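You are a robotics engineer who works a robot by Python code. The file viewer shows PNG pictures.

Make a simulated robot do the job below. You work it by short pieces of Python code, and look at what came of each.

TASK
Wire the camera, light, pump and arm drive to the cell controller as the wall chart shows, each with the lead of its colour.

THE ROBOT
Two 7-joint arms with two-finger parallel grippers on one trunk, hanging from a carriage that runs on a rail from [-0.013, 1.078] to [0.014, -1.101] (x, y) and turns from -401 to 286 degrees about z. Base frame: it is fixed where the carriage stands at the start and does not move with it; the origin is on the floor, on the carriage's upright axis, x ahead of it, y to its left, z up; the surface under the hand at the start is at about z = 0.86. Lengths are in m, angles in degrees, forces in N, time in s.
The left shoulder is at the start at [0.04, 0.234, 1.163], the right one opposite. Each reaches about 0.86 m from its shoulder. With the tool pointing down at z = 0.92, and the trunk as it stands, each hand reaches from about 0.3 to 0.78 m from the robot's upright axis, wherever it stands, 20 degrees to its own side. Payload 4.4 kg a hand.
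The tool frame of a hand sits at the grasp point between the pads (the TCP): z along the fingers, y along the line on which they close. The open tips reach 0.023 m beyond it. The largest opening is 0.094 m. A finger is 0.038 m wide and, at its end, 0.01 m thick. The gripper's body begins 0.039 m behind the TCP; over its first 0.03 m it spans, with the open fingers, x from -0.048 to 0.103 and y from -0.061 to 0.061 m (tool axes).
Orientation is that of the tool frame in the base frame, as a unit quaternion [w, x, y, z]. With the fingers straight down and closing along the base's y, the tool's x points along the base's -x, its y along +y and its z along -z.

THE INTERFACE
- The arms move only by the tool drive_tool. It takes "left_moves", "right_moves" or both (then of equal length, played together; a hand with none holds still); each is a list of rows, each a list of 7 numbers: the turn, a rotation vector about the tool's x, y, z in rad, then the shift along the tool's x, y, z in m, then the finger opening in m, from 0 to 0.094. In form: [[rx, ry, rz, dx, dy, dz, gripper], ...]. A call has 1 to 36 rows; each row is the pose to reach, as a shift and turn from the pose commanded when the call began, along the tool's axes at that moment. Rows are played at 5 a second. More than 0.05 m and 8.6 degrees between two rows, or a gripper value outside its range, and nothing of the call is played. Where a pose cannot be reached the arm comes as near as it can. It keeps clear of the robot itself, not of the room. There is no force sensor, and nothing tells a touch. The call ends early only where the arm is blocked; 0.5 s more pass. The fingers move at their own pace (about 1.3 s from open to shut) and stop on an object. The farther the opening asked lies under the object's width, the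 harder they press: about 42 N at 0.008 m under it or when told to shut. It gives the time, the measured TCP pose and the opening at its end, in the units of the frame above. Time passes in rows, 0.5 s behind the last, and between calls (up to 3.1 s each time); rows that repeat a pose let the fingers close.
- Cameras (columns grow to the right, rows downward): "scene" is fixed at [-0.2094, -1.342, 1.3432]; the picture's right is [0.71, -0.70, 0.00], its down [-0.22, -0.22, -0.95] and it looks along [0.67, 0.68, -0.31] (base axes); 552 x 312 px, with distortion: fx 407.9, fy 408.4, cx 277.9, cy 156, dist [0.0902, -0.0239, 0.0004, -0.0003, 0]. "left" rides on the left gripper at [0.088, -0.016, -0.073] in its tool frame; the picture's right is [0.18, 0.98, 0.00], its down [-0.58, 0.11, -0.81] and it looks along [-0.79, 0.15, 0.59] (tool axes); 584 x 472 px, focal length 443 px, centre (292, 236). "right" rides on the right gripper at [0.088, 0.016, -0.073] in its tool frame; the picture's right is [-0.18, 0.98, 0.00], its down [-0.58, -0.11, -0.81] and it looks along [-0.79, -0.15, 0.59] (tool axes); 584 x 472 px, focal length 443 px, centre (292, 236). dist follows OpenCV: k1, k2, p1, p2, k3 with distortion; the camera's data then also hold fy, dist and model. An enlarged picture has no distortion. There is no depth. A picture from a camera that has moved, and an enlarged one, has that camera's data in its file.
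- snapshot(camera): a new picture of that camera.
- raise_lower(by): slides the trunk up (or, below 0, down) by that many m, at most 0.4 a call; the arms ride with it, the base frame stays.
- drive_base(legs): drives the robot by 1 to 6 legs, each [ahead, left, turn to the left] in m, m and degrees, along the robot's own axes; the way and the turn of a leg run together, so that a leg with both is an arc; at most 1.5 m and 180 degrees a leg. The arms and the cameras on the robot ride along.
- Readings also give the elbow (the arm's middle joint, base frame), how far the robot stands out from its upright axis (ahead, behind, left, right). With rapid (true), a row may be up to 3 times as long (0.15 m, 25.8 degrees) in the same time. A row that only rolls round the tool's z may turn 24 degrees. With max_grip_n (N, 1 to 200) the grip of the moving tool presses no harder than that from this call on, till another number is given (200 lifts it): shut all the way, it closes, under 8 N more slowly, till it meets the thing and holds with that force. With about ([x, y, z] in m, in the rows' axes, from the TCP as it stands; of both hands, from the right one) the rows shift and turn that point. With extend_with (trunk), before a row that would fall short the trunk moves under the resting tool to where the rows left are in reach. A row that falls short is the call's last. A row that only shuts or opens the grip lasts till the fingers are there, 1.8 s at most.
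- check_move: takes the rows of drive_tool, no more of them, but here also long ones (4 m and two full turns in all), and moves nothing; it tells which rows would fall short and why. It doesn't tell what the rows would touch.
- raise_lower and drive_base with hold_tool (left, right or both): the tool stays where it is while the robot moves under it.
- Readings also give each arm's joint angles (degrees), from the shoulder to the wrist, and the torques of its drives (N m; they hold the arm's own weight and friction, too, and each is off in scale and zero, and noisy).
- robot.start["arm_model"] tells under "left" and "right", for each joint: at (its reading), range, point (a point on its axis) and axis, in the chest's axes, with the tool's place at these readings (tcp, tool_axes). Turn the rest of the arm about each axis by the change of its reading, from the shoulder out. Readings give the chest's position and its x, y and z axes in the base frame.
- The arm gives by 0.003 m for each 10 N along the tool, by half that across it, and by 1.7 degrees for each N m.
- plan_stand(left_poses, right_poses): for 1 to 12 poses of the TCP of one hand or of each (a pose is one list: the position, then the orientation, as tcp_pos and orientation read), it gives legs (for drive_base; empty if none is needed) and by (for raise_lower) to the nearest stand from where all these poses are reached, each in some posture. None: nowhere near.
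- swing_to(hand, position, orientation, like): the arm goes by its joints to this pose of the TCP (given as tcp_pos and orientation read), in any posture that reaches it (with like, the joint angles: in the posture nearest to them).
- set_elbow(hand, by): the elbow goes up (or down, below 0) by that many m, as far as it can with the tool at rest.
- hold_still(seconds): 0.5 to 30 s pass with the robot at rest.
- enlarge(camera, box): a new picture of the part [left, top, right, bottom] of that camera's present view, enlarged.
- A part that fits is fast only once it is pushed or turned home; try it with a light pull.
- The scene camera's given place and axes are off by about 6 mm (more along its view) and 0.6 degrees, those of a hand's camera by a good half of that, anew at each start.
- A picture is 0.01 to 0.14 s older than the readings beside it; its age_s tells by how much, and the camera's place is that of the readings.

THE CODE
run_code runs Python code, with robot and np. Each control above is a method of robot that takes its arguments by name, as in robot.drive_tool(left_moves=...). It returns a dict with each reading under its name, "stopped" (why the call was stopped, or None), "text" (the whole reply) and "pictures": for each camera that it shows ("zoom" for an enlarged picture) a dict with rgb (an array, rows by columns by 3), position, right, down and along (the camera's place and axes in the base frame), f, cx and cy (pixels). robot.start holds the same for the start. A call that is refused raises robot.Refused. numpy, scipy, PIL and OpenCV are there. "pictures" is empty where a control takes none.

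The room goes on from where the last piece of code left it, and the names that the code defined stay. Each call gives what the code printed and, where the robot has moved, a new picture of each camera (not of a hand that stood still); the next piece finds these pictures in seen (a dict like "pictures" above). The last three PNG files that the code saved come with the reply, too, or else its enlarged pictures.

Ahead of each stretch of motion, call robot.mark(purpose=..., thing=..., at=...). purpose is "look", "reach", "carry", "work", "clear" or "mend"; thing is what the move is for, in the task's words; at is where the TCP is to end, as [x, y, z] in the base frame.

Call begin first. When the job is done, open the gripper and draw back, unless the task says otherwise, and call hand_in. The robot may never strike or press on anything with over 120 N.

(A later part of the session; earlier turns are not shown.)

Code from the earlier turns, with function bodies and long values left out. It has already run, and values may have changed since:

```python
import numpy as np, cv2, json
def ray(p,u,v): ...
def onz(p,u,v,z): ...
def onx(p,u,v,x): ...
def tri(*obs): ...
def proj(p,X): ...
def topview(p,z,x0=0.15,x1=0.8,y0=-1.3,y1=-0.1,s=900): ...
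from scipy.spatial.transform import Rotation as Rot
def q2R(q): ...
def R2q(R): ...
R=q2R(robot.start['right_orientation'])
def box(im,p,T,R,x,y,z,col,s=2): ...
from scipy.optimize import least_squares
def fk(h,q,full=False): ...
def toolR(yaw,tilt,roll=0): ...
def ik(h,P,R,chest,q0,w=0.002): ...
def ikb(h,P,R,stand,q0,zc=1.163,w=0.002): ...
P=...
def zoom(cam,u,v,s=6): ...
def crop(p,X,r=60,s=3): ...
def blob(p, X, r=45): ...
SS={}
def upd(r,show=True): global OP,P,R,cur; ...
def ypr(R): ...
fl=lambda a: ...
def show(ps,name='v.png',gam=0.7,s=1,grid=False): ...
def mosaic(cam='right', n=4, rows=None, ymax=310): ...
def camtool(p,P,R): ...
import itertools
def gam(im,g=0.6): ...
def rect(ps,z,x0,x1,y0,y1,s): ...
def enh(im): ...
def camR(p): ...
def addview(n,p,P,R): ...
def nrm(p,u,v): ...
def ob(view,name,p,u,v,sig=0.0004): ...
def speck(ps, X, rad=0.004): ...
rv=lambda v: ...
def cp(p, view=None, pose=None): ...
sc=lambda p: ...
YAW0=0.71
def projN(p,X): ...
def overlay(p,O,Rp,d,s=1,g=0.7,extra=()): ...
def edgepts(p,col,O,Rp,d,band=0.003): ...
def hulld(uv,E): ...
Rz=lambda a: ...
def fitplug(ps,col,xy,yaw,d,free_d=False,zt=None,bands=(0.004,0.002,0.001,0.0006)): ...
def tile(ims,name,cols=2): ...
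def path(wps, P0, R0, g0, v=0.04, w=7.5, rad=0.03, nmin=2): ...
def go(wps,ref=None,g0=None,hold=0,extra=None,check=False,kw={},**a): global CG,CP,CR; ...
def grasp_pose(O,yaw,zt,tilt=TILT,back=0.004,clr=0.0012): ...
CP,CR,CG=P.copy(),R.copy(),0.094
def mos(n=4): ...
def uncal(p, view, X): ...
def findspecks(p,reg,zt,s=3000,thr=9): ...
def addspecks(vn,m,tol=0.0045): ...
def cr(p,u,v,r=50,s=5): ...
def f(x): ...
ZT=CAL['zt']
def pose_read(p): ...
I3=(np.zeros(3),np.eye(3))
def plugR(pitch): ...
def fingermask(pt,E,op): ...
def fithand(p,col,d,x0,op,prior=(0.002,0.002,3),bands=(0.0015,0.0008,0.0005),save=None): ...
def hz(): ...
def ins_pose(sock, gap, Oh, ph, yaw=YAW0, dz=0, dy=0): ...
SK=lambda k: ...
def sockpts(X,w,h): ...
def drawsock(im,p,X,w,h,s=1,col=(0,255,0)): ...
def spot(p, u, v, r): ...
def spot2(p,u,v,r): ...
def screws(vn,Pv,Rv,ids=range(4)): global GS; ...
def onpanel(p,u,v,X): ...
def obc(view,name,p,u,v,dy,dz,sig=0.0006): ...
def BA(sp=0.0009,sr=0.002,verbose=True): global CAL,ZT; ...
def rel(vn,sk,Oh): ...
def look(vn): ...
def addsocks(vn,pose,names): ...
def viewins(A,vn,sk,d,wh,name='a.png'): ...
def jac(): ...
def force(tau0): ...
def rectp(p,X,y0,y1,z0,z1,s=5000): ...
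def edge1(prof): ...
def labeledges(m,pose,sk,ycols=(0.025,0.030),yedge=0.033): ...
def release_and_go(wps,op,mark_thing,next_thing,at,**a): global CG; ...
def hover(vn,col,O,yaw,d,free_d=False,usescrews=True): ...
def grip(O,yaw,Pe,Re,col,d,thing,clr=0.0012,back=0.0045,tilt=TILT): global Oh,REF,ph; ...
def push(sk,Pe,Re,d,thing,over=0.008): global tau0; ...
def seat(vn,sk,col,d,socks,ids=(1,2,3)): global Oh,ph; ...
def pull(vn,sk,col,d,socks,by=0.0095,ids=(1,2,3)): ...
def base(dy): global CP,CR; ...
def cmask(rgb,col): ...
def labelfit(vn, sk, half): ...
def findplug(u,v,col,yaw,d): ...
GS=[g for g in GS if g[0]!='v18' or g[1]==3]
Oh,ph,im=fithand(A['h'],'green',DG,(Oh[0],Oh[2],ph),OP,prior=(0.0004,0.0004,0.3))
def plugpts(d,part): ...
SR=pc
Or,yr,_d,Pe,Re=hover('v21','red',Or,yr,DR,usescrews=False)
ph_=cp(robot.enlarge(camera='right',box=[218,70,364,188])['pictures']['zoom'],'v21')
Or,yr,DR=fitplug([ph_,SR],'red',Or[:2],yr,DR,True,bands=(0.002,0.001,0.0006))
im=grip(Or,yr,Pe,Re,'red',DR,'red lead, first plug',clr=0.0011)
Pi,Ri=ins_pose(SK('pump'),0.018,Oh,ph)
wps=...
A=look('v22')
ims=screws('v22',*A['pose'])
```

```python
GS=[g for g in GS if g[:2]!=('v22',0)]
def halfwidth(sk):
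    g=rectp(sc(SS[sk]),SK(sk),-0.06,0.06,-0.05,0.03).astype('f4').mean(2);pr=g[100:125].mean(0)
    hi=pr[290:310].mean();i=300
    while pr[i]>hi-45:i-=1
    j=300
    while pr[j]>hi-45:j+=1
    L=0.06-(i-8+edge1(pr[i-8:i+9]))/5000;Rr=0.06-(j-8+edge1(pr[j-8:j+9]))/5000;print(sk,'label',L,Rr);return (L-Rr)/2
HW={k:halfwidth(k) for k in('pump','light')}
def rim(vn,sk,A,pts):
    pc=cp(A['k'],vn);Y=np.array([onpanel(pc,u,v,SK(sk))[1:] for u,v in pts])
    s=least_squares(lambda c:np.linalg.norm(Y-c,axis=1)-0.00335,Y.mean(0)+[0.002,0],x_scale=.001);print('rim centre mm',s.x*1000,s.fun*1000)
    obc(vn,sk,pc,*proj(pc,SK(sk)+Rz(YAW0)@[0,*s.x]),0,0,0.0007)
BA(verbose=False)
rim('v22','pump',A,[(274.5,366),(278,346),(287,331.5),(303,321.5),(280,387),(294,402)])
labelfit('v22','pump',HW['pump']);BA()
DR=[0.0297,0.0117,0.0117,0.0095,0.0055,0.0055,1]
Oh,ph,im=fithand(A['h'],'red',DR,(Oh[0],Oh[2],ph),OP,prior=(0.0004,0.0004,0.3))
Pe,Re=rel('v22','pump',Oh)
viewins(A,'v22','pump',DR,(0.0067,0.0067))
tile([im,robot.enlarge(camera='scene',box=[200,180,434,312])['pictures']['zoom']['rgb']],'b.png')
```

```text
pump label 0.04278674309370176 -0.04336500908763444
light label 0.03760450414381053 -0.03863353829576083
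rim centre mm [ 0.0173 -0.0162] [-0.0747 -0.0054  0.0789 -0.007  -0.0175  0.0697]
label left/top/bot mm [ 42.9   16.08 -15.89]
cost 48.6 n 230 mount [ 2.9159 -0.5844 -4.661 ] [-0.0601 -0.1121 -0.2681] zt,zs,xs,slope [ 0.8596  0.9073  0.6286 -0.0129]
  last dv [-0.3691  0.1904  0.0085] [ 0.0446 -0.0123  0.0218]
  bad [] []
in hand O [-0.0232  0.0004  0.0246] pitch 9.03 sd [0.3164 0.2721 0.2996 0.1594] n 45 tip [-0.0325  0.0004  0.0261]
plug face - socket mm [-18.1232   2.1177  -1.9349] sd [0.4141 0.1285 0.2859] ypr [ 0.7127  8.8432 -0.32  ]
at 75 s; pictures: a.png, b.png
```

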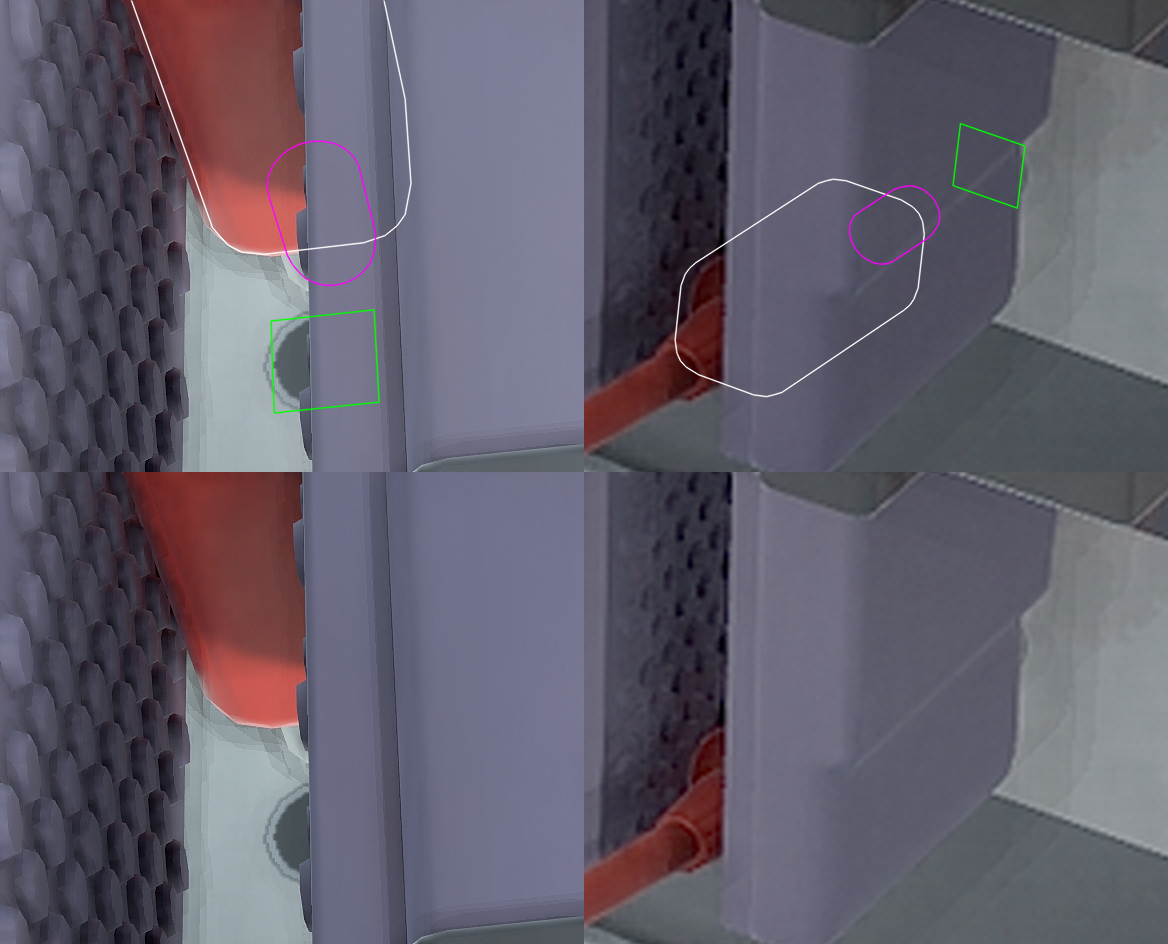

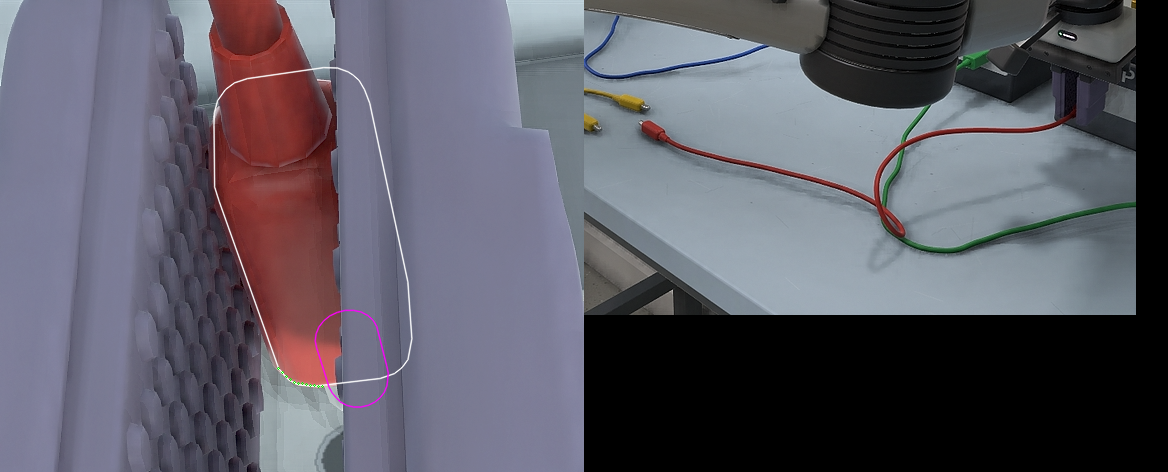

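```python
RB=0.003
def plugpts(d,part):
    L,W,H,l,w,h=d[:6]
    if part=='body':
        r=RB if len(d)>6 else 0.0015;c=np.array(list(itertools.product((-L+r,-r),(-W/2+r,W/2-r),(-H/2+r,H/2-r))))
        s=np.array([v for v in itertools.product((-1,-.5,0,.5,1),repeat=3) if any(v)]);s=s/np.linalg.norm(s,axis=1)[:,None]*r
        return (c[:,None]+s[None]).reshape(-1,3)
    if len(d)>6:
        a=np.linspace(0,2*np.pi,24,endpoint=False)
        return np.array([[x,w/2*k*np.cos(t),w/2*k*np.sin(t)] for t in a for x,k in [(0,1)]+[(l-w/2+w/2*np.sin(b),np.cos(b)) for b in (0,.4,.8,1.2,1.5)]])
    return np.array(list(itertools.product((0,l),(-w/2,w/2),(-h/2,h/2))))
for RB in(0.003,0.0035,0.004,0.0045):
    print(RB,end=' ');o=fitplug([ph_,SR],'red',Or[:2],yr,DR,True,bands=(0.001,0.0006))
RB=0.004;o=fitplug([ph_,SR],'red',Or[:2],yr,DR,True,bands=(0.001,0.0006))
O_,p_,im=fithand(A['h'],'red',o[2],(-0.0234,0.0243,9.05),OP,prior=(0.0004,0.0004,0.3))
tile([overlay(ph_,o[0],Rz(o[1]),o[2]),im,overlay(SR,o[0],Rz(o[1]),o[2],2)[100:572,300:884]],'a.png')
```

```text
0.003 red O [ 0.3915 -0.6726  0.8656] yaw 106.38 d [0.0293 0.0111 0.0113] zt 0.8599 n [326, 74] rms mm 0.14
0.0035 red O [ 0.3915 -0.6724  0.8656] yaw 106.33 d [0.0298 0.0112 0.0117] zt 0.8597 n [326, 74] rms mm 0.14
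0.004 red O [ 0.3915 -0.6722  0.8656] yaw 106.27 d [0.0305 0.0113 0.012 ] zt 0.8595 n [326, 74] rms mm 0.14
0.0045 red O [ 0.3914 -0.6719  0.8655] yaw 106.2 d [0.0311 0.0114 0.0125] zt 0.8593 n [327, 73] rms mm 0.16
red O [ 0.3915 -0.6722  0.8656] yaw 106.27 d [0.0305 0.0113 0.012 ] zt 0.8595 n [326, 74] rms mm 0.14
in hand O [-0.0234 -0.0002  0.0243] pitch 9.05 sd [0.313  0.268  0.2995 0.1694] n 45 tip [-0.0327 -0.0002  0.0258]
at 75 s; pictures: a.png
```

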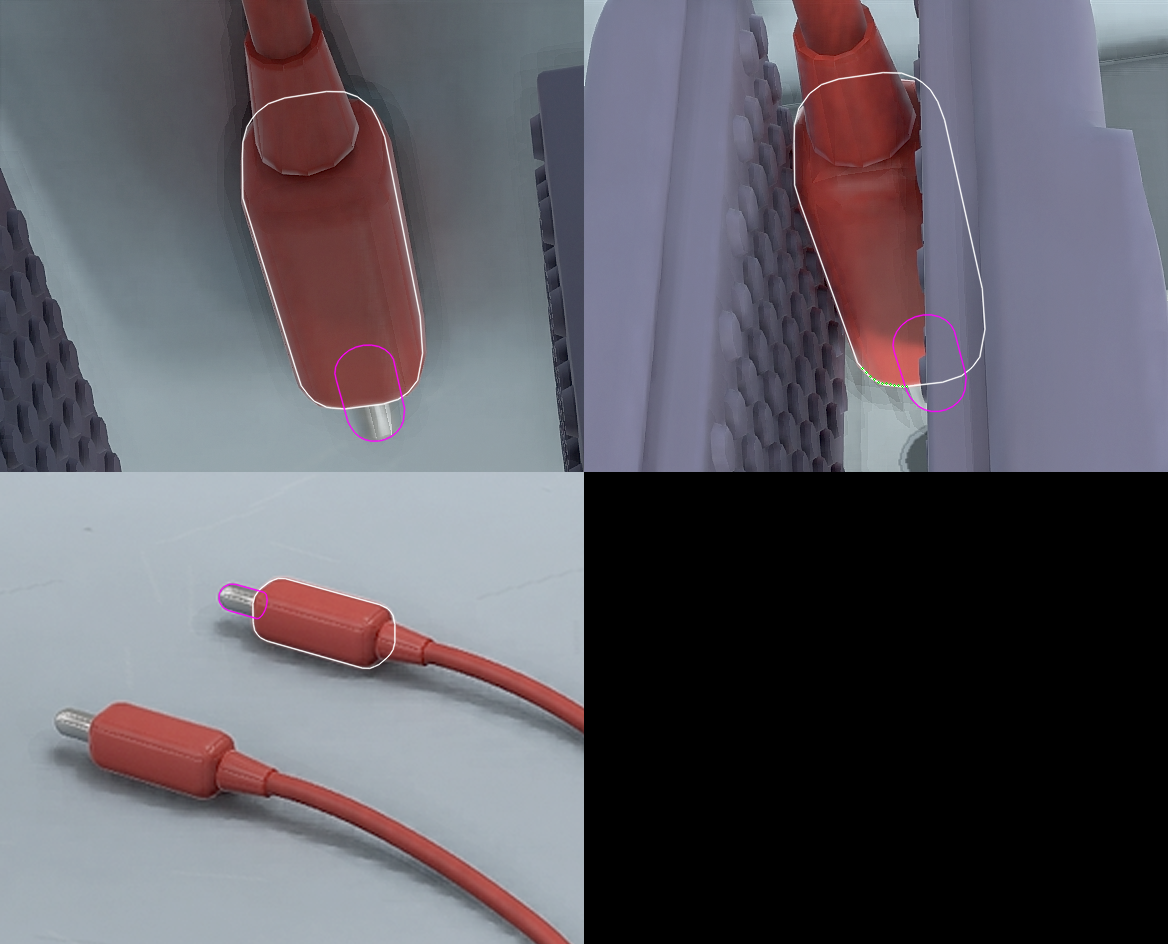

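```python
RB=0.0035;DR=[0.0288,0.0115,0.0117,0.0095,0.0055,0.0055,1]
Oh=np.array([-0.0233,0.0001,0.0245]);ph=9.05
Pe,Re=rel('v22','pump',Oh)
push('pump',Pe,Re,DR,'red plug into the pump')
A=seat('v23','pump','red',DR,[])
labelfit('v23','pump',HW['pump']);BA();rel('v23','pump',Oh)
viewins(A,'v23','pump',DR,(0.0067,0.0067))
```

```text
plug face - socket mm [-17.9919   1.7896  -1.833 ] sd [0.414  0.1285 0.2858] ypr [ 0.7127  8.8432 -0.32  ]
t 77.3 stop None P [ 0.6052 -0.9538  0.9286] ypr [0.9313 8.3767 0.1617] open 0.0107
   q [77.9, 59.2, -81.2, 68.3, 84.0, -77.7, 8.0] tau [20.41, 0.26, 11.32, -2.7, -2.03, 2.63, 0.07] chest [0.0033, -0.4343, 1.1563]
   rows 10 err mm [-7.8577 -0.095   0.791 ] deg [0.152  0.6755 0.2223]
force est [17.6 -7.1 -4.5] dtau [ 2.49 -2.9   0.87 -2.09 -1.97  2.58  0.04]
screw 1 [1.297  0.4792]
screw 2 [0.8959 0.3736]
screw 3 [0.9482 0.6709]
cost 48.9 n 236 mount [ 2.9136 -0.5843 -4.6584] [-0.06   -0.1124 -0.2676] zt,zs,xs,slope [ 0.8596  0.9073  0.6286 -0.0129]
  last dv [ 0.152  -0.2899 -0.128 ] [ 0.01    0.0008 -0.0078]
  bad [] []
in hand O [-0.0234  0.0001  0.0244] pitch 9.05 sd [0.3154 0.2695 0.2996 0.1599] n 45 tip [-0.0327  0.0001  0.0259]
plug face - socket mm [0.0117 0.237  0.    ] sd [0.8281 0.4719 0.4706] ypr [0.914  8.3875 0.233 ]
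label left/top/bot mm [ 43.01  16.01 -16.06]
cost 49.1 n 242 mount [ 2.9117 -0.5818 -4.6603] [-0.0589 -0.1135 -0.265 ] zt,zs,xs,slope [ 0.8596  0.9073  0.6286 -0.0129]
  last dv [ 0.2519 -0.2376 -0.1054] [ 0.0343 -0.0274 -0.0076]
  bad [] []
plug face - socket mm [0.1444 0.3258 0.0537] sd [0.5376 0.1668 0.368 ] ypr [0.9142 8.4161 0.2568]
at 77 s; pictures: scene, right, a.png
```

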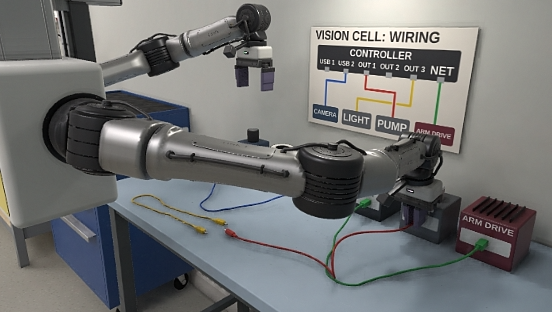

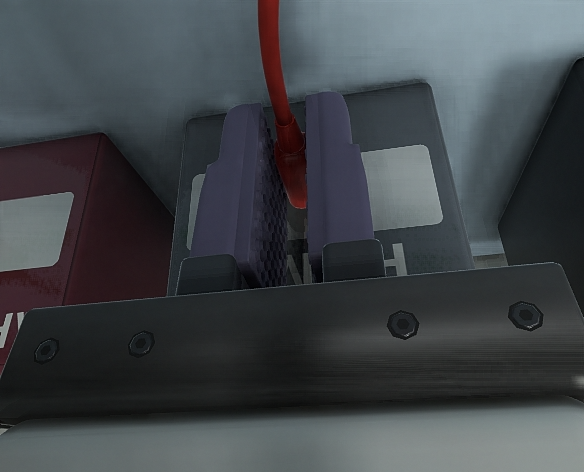

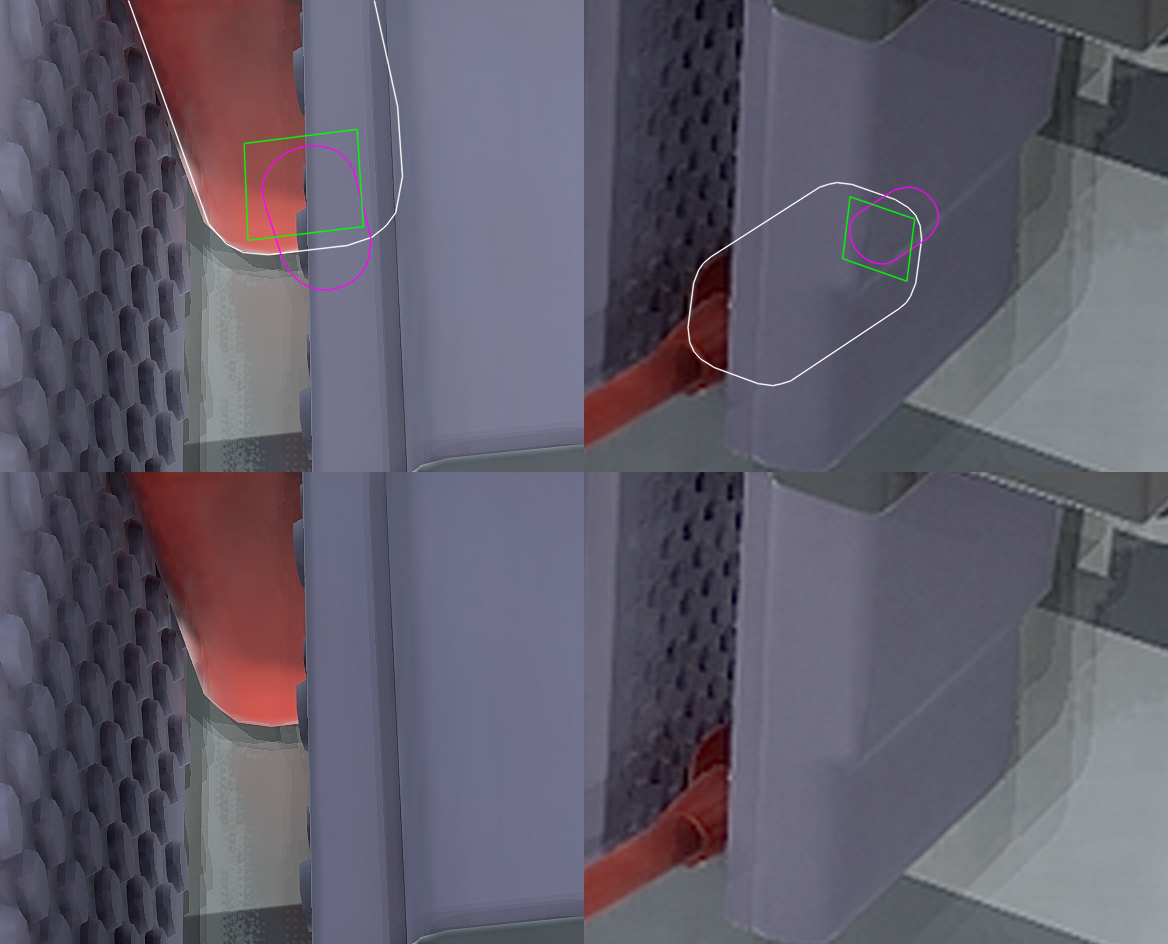

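```python
A=pull('v24','pump','red',DR,[],by=0.010)
labelfit('v24','pump',HW['pump']);BA(verbose=False);rel('v24','pump',Oh)
Or2,yr2,im=findplug(231,233,'red',90,DR)
Oy,yy,im2=findplug(220,222,'yellow',-80,DR)
Oy2,yy2,im3=findplug(200,230,'yellow',-80,DR)
tile([im,im2],'a.png',1)
for st in((-0.13,0),(-0.10,0)):
  q=np.array(cur['right_joint angles'])
  for n,Pp,yw_ in [('rn',grasp_pose(Or2,yr2,ZT)[0],yr2),('o1',SK('o1')-[0.02,0,-0.02],0),('yf',grasp_pose(Oy,yy,ZT)[0],yy),('light',SK('light')-[0.02,0,-0.02],0),('yn',grasp_pose(Oy2,yy2,ZT)[0],yy2),('o3',SK('o3')-[0.02,0,-0.02],0)]:
    q,e,mg,el,d=ikb('right',Pp,toolR(yw_,9),st,q);print(st,n,np.round(q),round(e,4),round(mg),np.round(el,2),round(d,2))
```

```text
t 78.2 stop None P [ 0.605  -0.9536  0.9284] ypr [0.7032 8.8336 0.1756] open 0.0107
   q [77.5, 60.2, -81.2, 70.0, 83.5, -77.1, 9.0] tau [20.85, 3.37, 11.71, -0.3, 0.12, 0.02, -0.02] chest [0.0057, -0.4333, 1.1553]
   rows 4 err mm [1.9415 0.2289 0.591 ] deg [ 0.1729  0.2185 -0.0065]
force est [-1.8  0.9  5. ] dtau [ 2.93  0.21  1.26  0.31  0.18 -0.03 -0.05]
screw 1 [ 0.1094 -0.243 ]
screw 2 [-0.3202  0.0454]
screw 3 [-0.3074  0.1162]
cost 49.3 n 248 mount [ 2.9105 -0.5821 -4.6603] [-0.0585 -0.1134 -0.2649] zt,zs,xs,slope [ 0.8596  0.9073  0.6286 -0.0129]
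  last dv [ 0.0172  0.07   -0.0122] [ 0.0162  0.0003 -0.0149]
  bad [] []
in hand O [-0.0234  0.0001  0.0244] pitch 9.06 sd [0.3107 0.2655 0.2995 0.1595] n 45 tip [-0.0328  0.0001  0.0259]
plug face - socket mm [-0.2299  0.1583  0.1612] sd [0.8171 0.4585 0.4665] ypr [0.6766 8.8765 0.0806]
label left/top/bot mm [ 42.87  16.13 -15.97]
plug face - socket mm [-0.0123  0.3838  0.0822] sd [0.5332 0.164  0.3603] ypr [0.7026 8.8785 0.108 ]
red O [ 0.3171 -0.6234  0.8654] yaw 88.26 d [0.0288 0.0115 0.0117] zt 0.8596 n [57] rms mm 0.46
yellow O [ 0.3361 -0.591   0.8654] yaw -75.58 d [0.0288 0.0115 0.0117] zt 0.8596 n [59] rms mm 0.19
yellow O [ 0.2746 -0.5935  0.8654] yaw -85.73 d [0.0288 0.0115 0.0117] zt 0.8596 n [53] rms mm 0.15
(-0.13, 0) rn [ 36.  99. -63. 115.  95. -60. -74.] 0.0 29 [ 0.03 -0.74  1.2 ] 0.57
(-0.13, 0) o1 [ 75.  59. -77.  62.  83. -77.   3.] 0.0 38 [ 0.26 -0.67  1.11] 0.52
(-0.13, 0) yf [ 41.  88. -63. 131.  66. -79. 122.] 0.0 13 [ 0.08 -0.74  1.14] 0.45
(-0.13, 0) light [ 80.  49. -86.  87.  78. -78.  39.] 0.0 37 [ 0.31 -0.63  1.12] 0.3
(-0.13, 0) yn [ 35.  96. -64. 138.  64. -74. 135.] 0.0 6 [ 0.05 -0.74  1.18] 0.48
(-0.13, 0) o3 [ 75.  54. -71.  38.  82. -79. -17.] 0.0 36 [ 0.28 -0.65  1.11] 0.55
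(-0.1, 0) rn [ 38. 100. -66. 110.  98. -60. -80.] 0.0 34 [ 0.03 -0.71  1.2 ] 0.6
(-0.1, 0) o1 [ 75.  58. -76.  56.  83. -77.  -3.] 0.0 38 [ 0.26 -0.64  1.11] 0.54
(-0.1, 0) yf [ 35.  91. -58. 127.  68. -75. 117.] 0.0 17 [ 0.07 -0.71  1.16] 0.48
(-0.1, 0) light [ 79.  52. -85.  86.  78. -78.  35.] 0.0 37 [ 0.29 -0.61  1.12] 0.33
(-0.1, 0) yn [ 36.  99. -65. 135.  66. -70. 130.] 0.0 9 [ 0.03 -0.71  1.2 ] 0.5
(-0.1, 0) o3 [ 77.  47. -63.  19.  75. -79. -30.] 0.0 17 [ 0.31 -0.59  1.11] 0.51
at 78 s; pictures: scene, left, a.png
```

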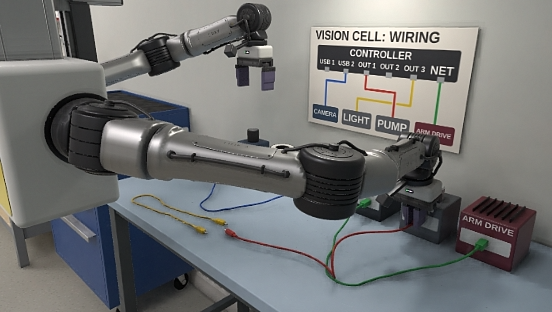

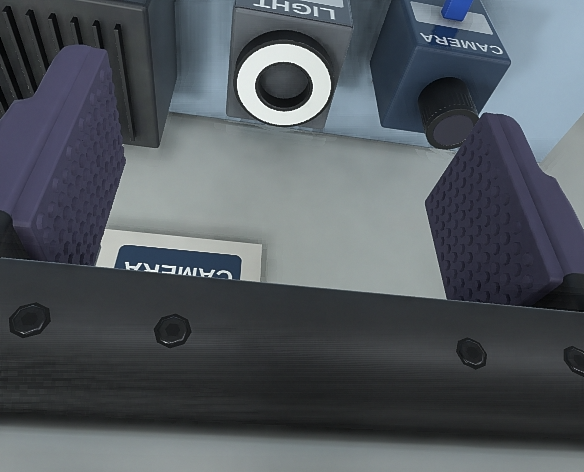

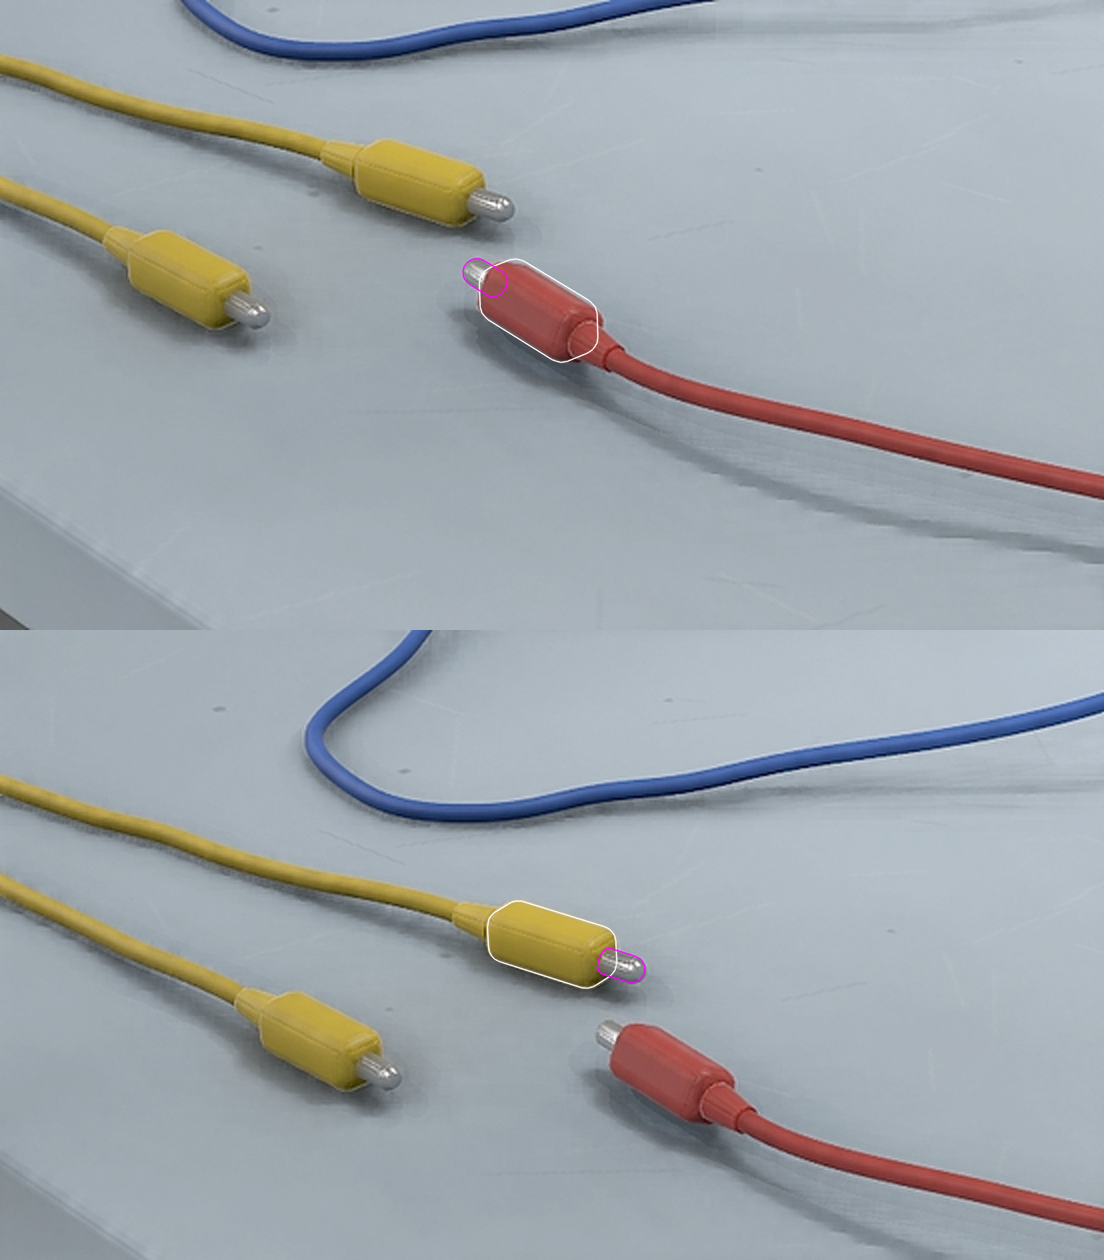

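```python
Pg,Rg=grasp_pose(Or2,yr2,ZT);print(Pg)
DY=0.298
Pq=np.array([Pg[0]+0.0124*DY,Pg[1]-DY,1.02]);print(Pq)
wps=[(CP+np.array([-0.03,0,0.07]),CR,0.03),(Pq,Rg,0.036)]
go(wps,check=True,g0=0.03)
r=release_and_go(wps,0.03,'red plug in the pump','red lead, second plug',Pg)
r=base(DY)
Or2,yr2,im=findplug(231,233,'red',yr2,DR)
tile([im],'a.png',1)
```

```text
[ 0.3163 -0.6497  0.8865]
[ 0.32   -0.9477  1.02  ]
16 rows every row is in reach
t 79.2 stop None P [ 0.6035 -0.9544  0.9308] ypr [0.7129 9.2912 0.2869] open 0.0295
   q [77.4, 60.5, -80.9, 70.3, 83.8, -76.9, 8.9] tau [18.22, 3.12, 9.86, -0.16, 0.03, 0.1, -0.02] chest [0.0055, -0.4335, 1.1555]
t 83.4 stop None P [ 0.3199 -0.9492  1.0195] ypr [88.1156  9.4157 -0.1701] open 0.0357
   q [80.1, 102.0, -77.3, 118.7, 102.1, -88.5, -71.2] tau [4.25, 2.58, 9.77, -1.08, 0.18, 0.04, -0.03] chest [0.0048, -0.4332, 1.1544]
   rows 16 err mm [-0.1206 -1.4913 -0.5   ] deg [ 0.4101 -0.1832 -0.1439]
t 85.8 stop None P [ 0.3187 -0.6491  1.0196] ypr [88.1976  9.409  -0.1767] open 0.0357
   q [80.1, 102.0, -77.3, 118.7, 102.1, -88.5, -71.2] tau [4.88, 2.57, 9.92, -1.33, 0.14, 0.05, -0.01] chest [0.0012, -0.1352, 1.1544]
[0.0024, -0.1314, 0.1] [[1.0, 0.0006, 0.0], [-0.0006, 1.0, 0.0004], [0.0, -0.0004, 1.0]] chest moved [-0.0036  0.298   0.    ] tcp moved [-0.0012  0.3001  0.0001]
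red O [ 0.317  -0.6233  0.8654] yaw 88.48 d [0.0288 0.0115 0.0117] zt 0.8596 n [57] rms mm 0.45
at 86 s; pictures: scene, right, left, a.png
```

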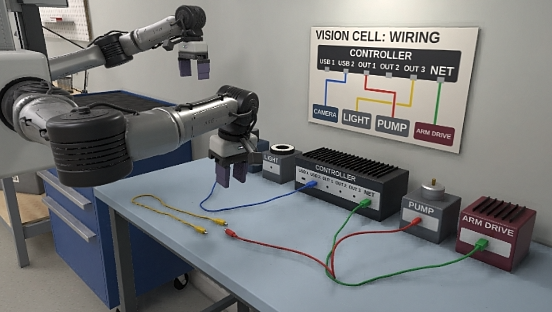

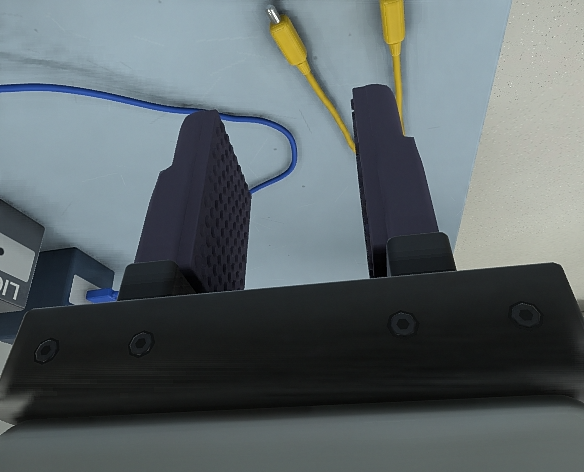

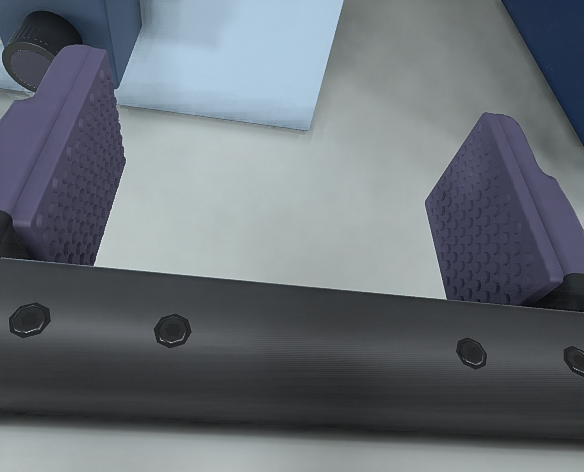

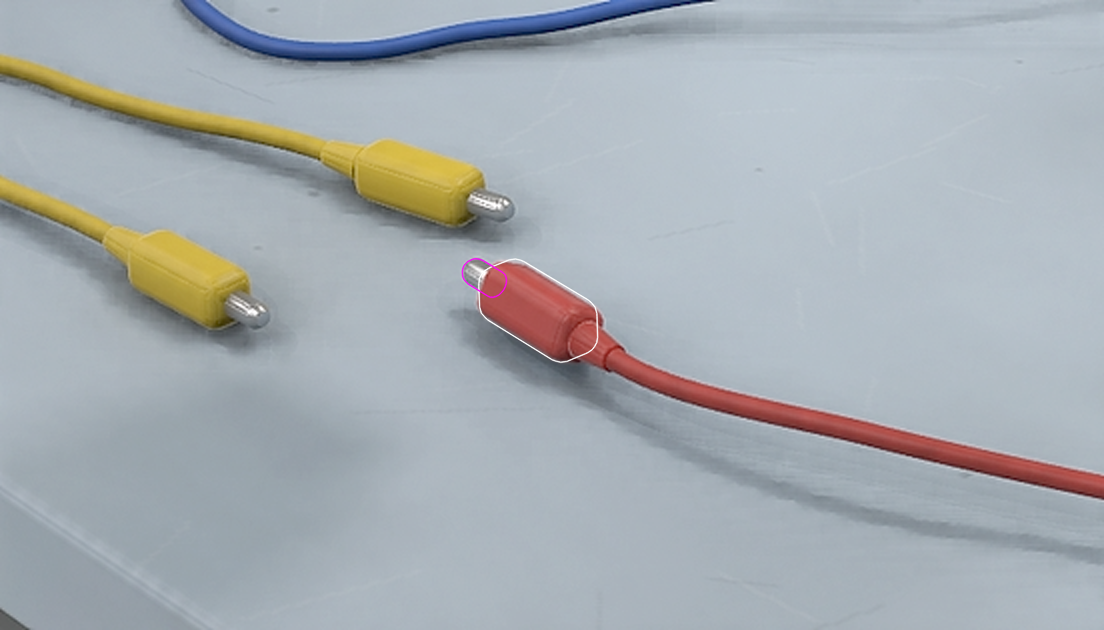

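```python
SR2=sc(zoom('scene',231,233))
Pg,Rg=grasp_pose(Or2+[-0.002,-0.003,0],yr2,ZT)
r=go([(Pg+[0,0,0.022],Rg,0.036)],v=0.035)
m=mos();addview('v25',m,P,R);addspecks('v25',m);ims=screws('v25',*pose_read(m))
hp=robot.enlarge(camera='right',box=[218,60,364,178])['pictures']['zoom']
tile([gam(hp['rgb']),np.hstack(ims)],'a.png')
```

```text
t 87.1 stop None P [ 0.3128 -0.6524  0.908 ] ypr [88.3718  8.7607 -0.0378] open 0.0357
   q [70.5, 100.4, -88.4, 117.2, 93.7, -70.1, -73.5] tau [4.81, 4.94, 9.72, -0.14, 0.16, 0.01, 0.1] chest [0.0012, -0.1352, 1.1545]
   rows 5 err mm [-1.4996  0.2595 -0.4808] deg [-0.2403 -0.0312 -0.1046]
v25 [('t116', [1.5, -0.2])]
screw 0 [3.8525 0.3051]
screw 1 [4.8703 1.2886]
screw 2 [ 3.9789 -1.6969]
screw 3 [ 3.0831 -3.2094]
at 87 s; pictures: scene, right, a.png
```

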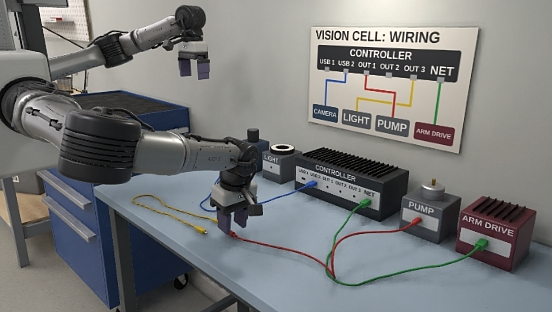

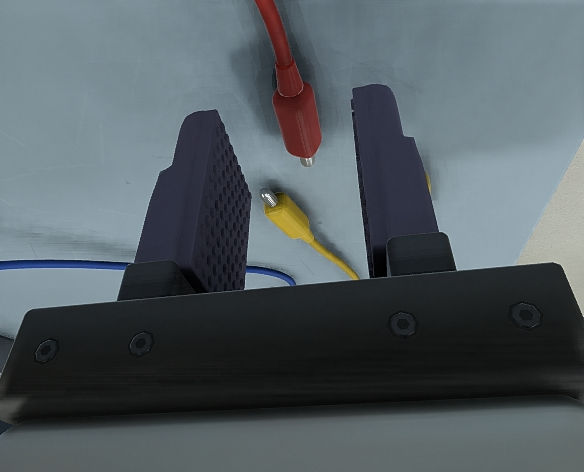

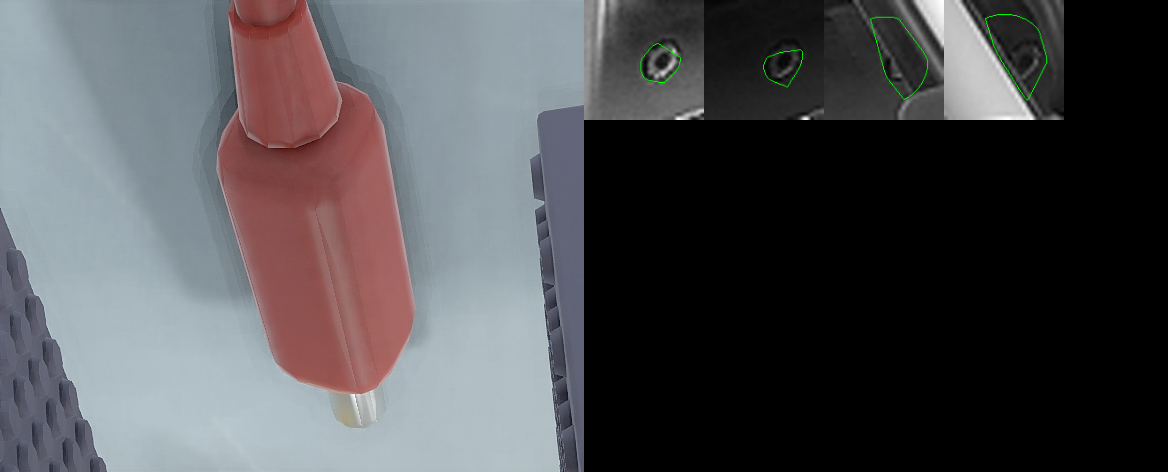

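```python
GS=[g for g in GS if g[0]!='v25' or g[1]==0];BA();Pe,Re=CAL['T']['v25'];print(Pe,ypr(Re))
def R6(y,p,r):return Rot.from_euler('ZYX',[y,-p,r],degrees=True).as_matrix()
def fit6(ps,col,O,ypr0,d,bands=(0.003,0.002,0.001,0.0006),free_d=False):
    x=np.r_[O,np.array(ypr0)/1000,d[0],d[1]]
    un=lambda x:(x[:3],R6(*(x[3:6]*1000)),([x[6],x[7],x[7]]+list(d[3:])) if free_d else d)
    EE=[edgepts(p,col,*un(x)) for p in ps]
    for band in bands:
        O,Rp,dd=un(x);sel=[]
        for p,(E,k) in zip(ps,EE):
            dist=hulld(projN(p,O+plugpts(dd,'body')@Rp.T),E)/k
            neck=np.array([[xx,0.004*np.cos(a),0.004*np.sin(a)] for xx in(-dd[0],-dd[0]-0.03) for a in np.arange(8)*np.pi/4])
            ok=(np.abs(dist)<band)&(hulld(projN(p,O+neck@Rp.T),E)>0)
            if (O-p['position'])@Rp[:,0]<0:ok&=hulld(projN(p,O+plugpts(dd,'metal')@Rp.T),E)/k>0.0008
            sel.append(E[ok][::2 if ok.sum()>300 else 1])
        def f(x):
            O,Rp,dd=un(x);B=O+plugpts(dd,'body')@Rp.T
            return np.concatenate([(hulld(projN(p,B),E)+0.5)/k/0.0002 for p,E,(_,k) in zip(ps,sel,EE) if len(E)]+[(x[6:]-d[:2])/0.001])
        s=least_squares(f,x,x_scale=0.001,loss='soft_l1');x=s.x
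    O,Rp,dd=un(x);print(col,'O',O,'ypr',x[3:6]*1000,'d',x[6:],'n',[len(e) for e in sel],'rms mm',round(0.2*np.sqrt(np.mean(s.fun**2)),2))
    return O,x[3:6]*1000,dd
hpc=cp(hp,'v25')
for RB in (0.0025,0.003,0.0035):
  for r0 in(-35,35):
    o=fit6([hpc,SR2],'red',Or2+[-0.002,-0.003,0.002],[yr2,0,r0],DR,free_d=True)
RB=0.003
o=fit6([hpc,SR2],'red',Or2+[-0.002,-0.003,0.002],[yr2,0,-35],DR,free_d=True)
tile([overlay(hpc,o[0],R6(*o[1]),o[2]),overlay(SR2,o[0],R6(*o[1]),o[2],3)[250:722,500:1084]],'a.png')
```

```text
cost 50.4 n 258 mount [ 2.9327 -0.558  -4.7006] [-0.0554 -0.1242 -0.263 ] zt,zs,xs,slope [ 0.8596  0.9073  0.6285 -0.0128]
  last dv [ 0.8654 -0.5975 -0.1168] [ 0.0162 -0.0133  0.0076]
  bad [] []
[ 0.3139 -0.6525  0.9079] [88.3874  8.8317 -0.1224]
red O [ 0.315  -0.6263  0.8663] ypr [ 86.735   -4.4293 -37.8692] d [0.0309 0.011 ] n [300, 116] rms mm 0.28
red O [ 0.3144 -0.6279  0.8678] ypr [88.2063  0.5547 24.4262] d [0.0285 0.0109] n [336, 132] rms mm 0.14
red O [ 0.3149 -0.6263  0.8664] ypr [ 86.7003  -4.3058 -39.855 ] d [0.031  0.0112] n [313, 118] rms mm 0.28
red O [ 0.3144 -0.6277  0.8677] ypr [88.1109  0.291  24.9623] d [0.029  0.0111] n [336, 133] rms mm 0.12
red O [ 0.3149 -0.6264  0.8666] ypr [ 86.8317  -3.8993 -44.1075] d [0.0312 0.0114] n [331, 125] rms mm 0.28
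red O [ 0.3145 -0.6274  0.8676] ypr [87.9985  0.0037 25.6656] d [0.0295 0.0114] n [335, 132] rms mm 0.11
red O [ 0.3149 -0.6263  0.8664] ypr [ 86.7003  -4.3058 -39.855 ] d [0.031  0.0112] n [313, 118] rms mm 0.28
at 87 s; pictures: a.png
```

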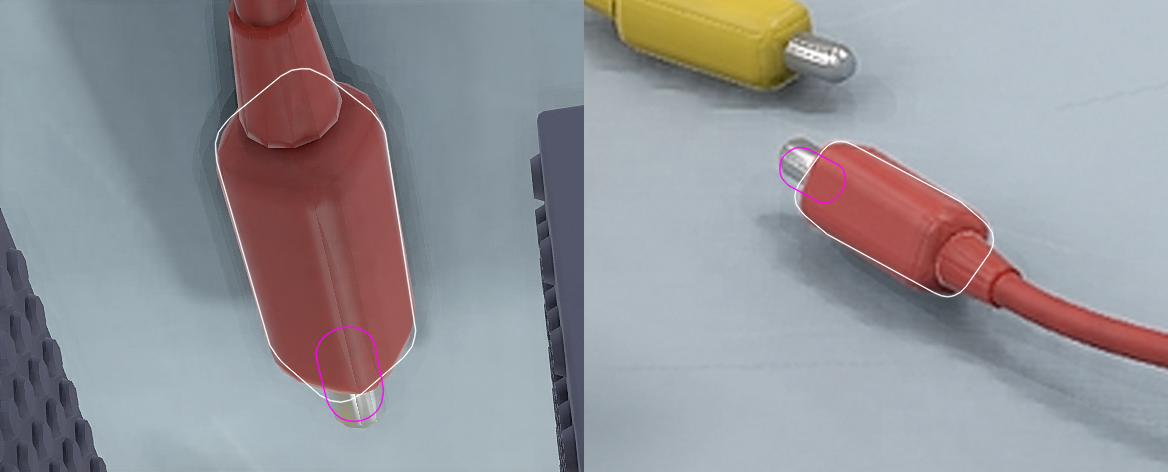

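```python
RB=0.0035;DR=[0.0295,0.0114,0.0114,0.0095,0.0055,0.0055,1]
Or2,a6,_=fit6([hpc,SR2],'red',Or2+[-0.002,-0.003,0.002],[yr2,0,25],DR)
Pg,Rg=grasp_pose(Or2,a6[0],ZT,clr=0.0012,back=0.0045)
robot.mark(purpose='reach',thing='red lead, second plug',at=fl(Pg))
r=go([(Pg,Rg,0.028)],ref=(Pe,Re),v=0.012,extra=0.0)
REF=hz();Pm,Rm=pose_read(REF);Pe=(Pm+2*CP)/3;Re=Rot.from_matrix([Rm,CR]).mean().as_matrix();Oh=Re.T@(Or2-Pe);ph=ypr(Re)[1];print(Oh,ph)
ps_=sc(zoom('scene',231,233))
tile([overlay(cp(REF,pose=I3),Oh,plugR(ph),DR),overlay(ps_,Or2,Rz(a6[0]),DR,3)[250:722,500:1084],gam(REF['rgb'])],'a.png')
```

```text
red O [ 0.3145 -0.6274  0.8677] ypr [88.0115  0.0449 25.6951] d [0.0295 0.0114] n [335, 132] rms mm 0.11
t 89.2 stop None P [ 0.3132 -0.6543  0.886 ] ypr [88.3977  9.0792  0.2898] open 0.0108
   q [68.7, 99.3, -90.2, 115.7, 92.9, -66.9, -74.2] tau [5.13, 5.25, 9.13, -0.54, 0.21, 0.03, 0.0] chest [0.0012, -0.1351, 1.1544]
   rows 5 err mm [-0.3435 -0.0475 -0.5025] deg [0.0882 0.2871 0.3861]
[-0.0234 -0.0003  0.0229] 9.028532161950201
at 89 s; pictures: scene, right, a.png
```

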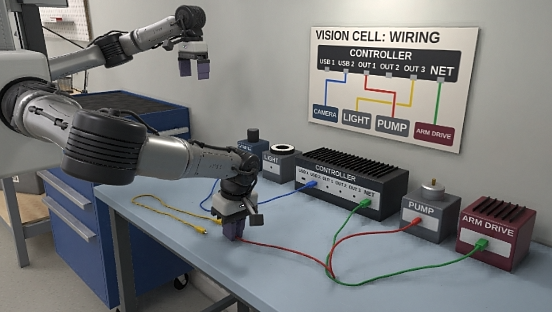

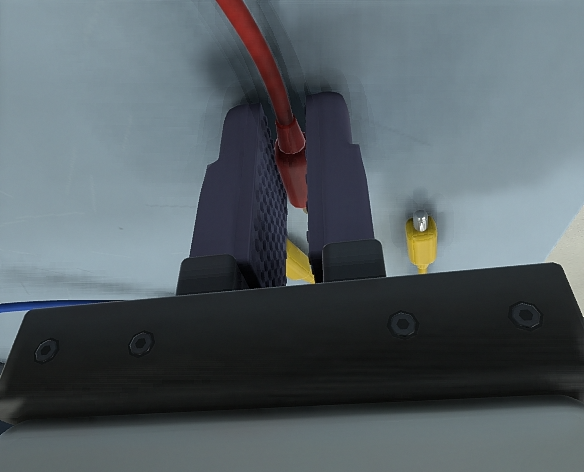

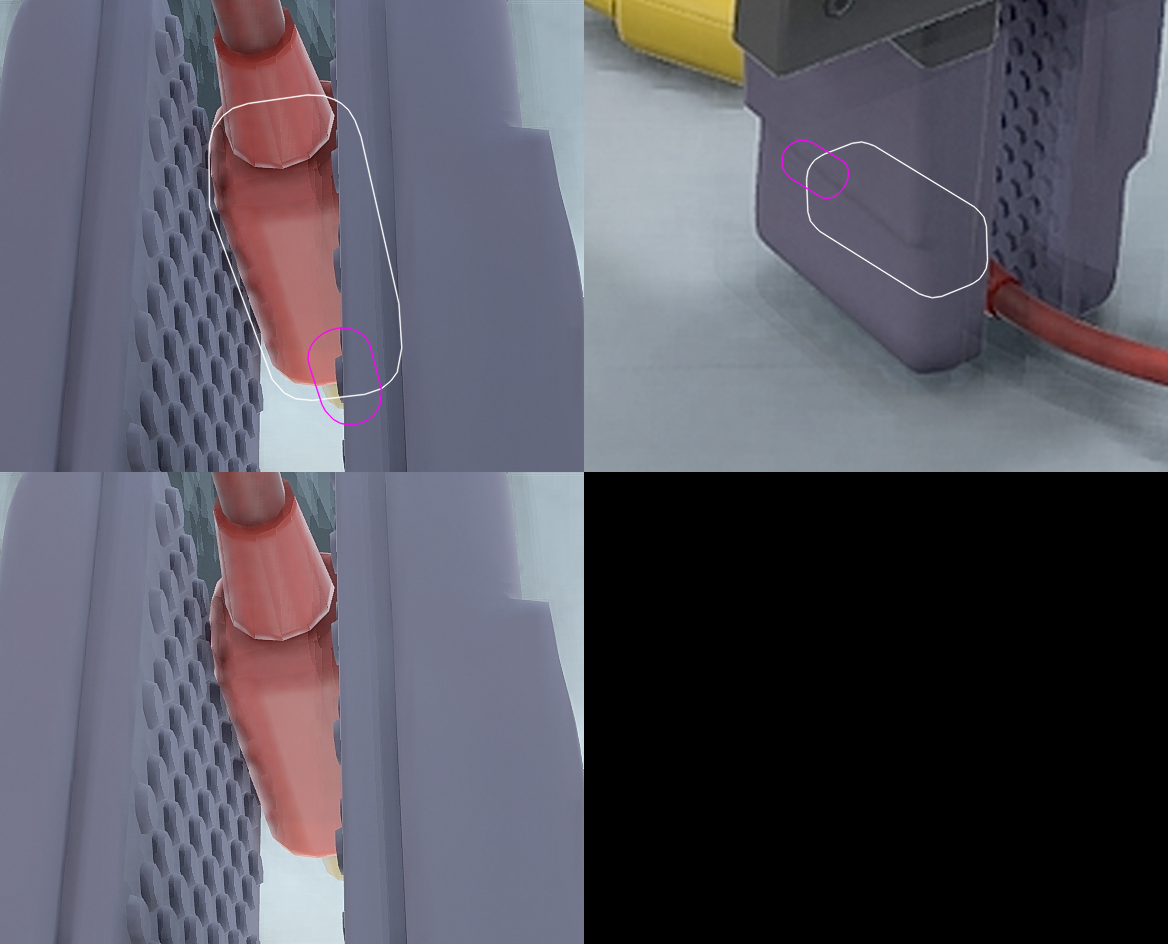

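```python
Oh,ph,im=fithand(REF,'red',DR,(-0.0233,0.0246,9.03),OP,prior=(0.0005,0.0005,0.3))
Pi,Ri=ins_pose(SK('o1'),0.018,Oh,ph)
wps=[(CP+[0.008,-0.008,0.05],CR,0),(np.array([0.50,-0.688,0.95]),toolR(12,ph),0),(Pi+[-0.025,0,0.002],Ri,0),(Pi,Ri,0)]
go(wps,check=True)
robot.mark(purpose='carry',thing='red lead, second plug, to OUT 1',at=fl(Pi))
r=go(wps,v=0.035,rad=0.02)
A=look('v26');ims=screws('v26',*A['pose']);addsocks('v26',A['pose'],['usb1','o2','o3'])
tile([im,gam(A['h']['rgb']),cr(A['k'],300,290,120,2),np.hstack(ims)],'a.png')
```

```text
in hand O [-0.0234 -0.      0.0245] pitch 9.03 sd [0.3957 0.3367 0.2998 0.1679] n 45 tip [-0.0328 -0.      0.026 ]
16 rows every row is in reach
t 92.8 stop None P [ 0.5843 -0.6816  0.928 ] ypr [1.037  9.0613 0.0328] open 0.0108
   q [78.2, 63.5, -83.0, 70.5, 85.5, -76.0, 5.9] tau [17.84, 3.08, 10.3, -0.26, -0.12, 0.15, 0.01] chest [0.003, -0.1343, 1.1549]
   rows 16 err mm [ 0.9679 -0.2869  0.1914] deg [ 0.0332 -0.0262  0.327 ]
screw 0 [-0.3245 -0.8716]
screw 1 [ 0.1251 -0.6564]
screw 2 [ 0.3644 -0.7406]
screw 3 [ 0.3518 -0.5537]
usb1 none
o2 none
o3 [-8.3701 -2.2713]
at 93 s; pictures: scene, right, a.png
```

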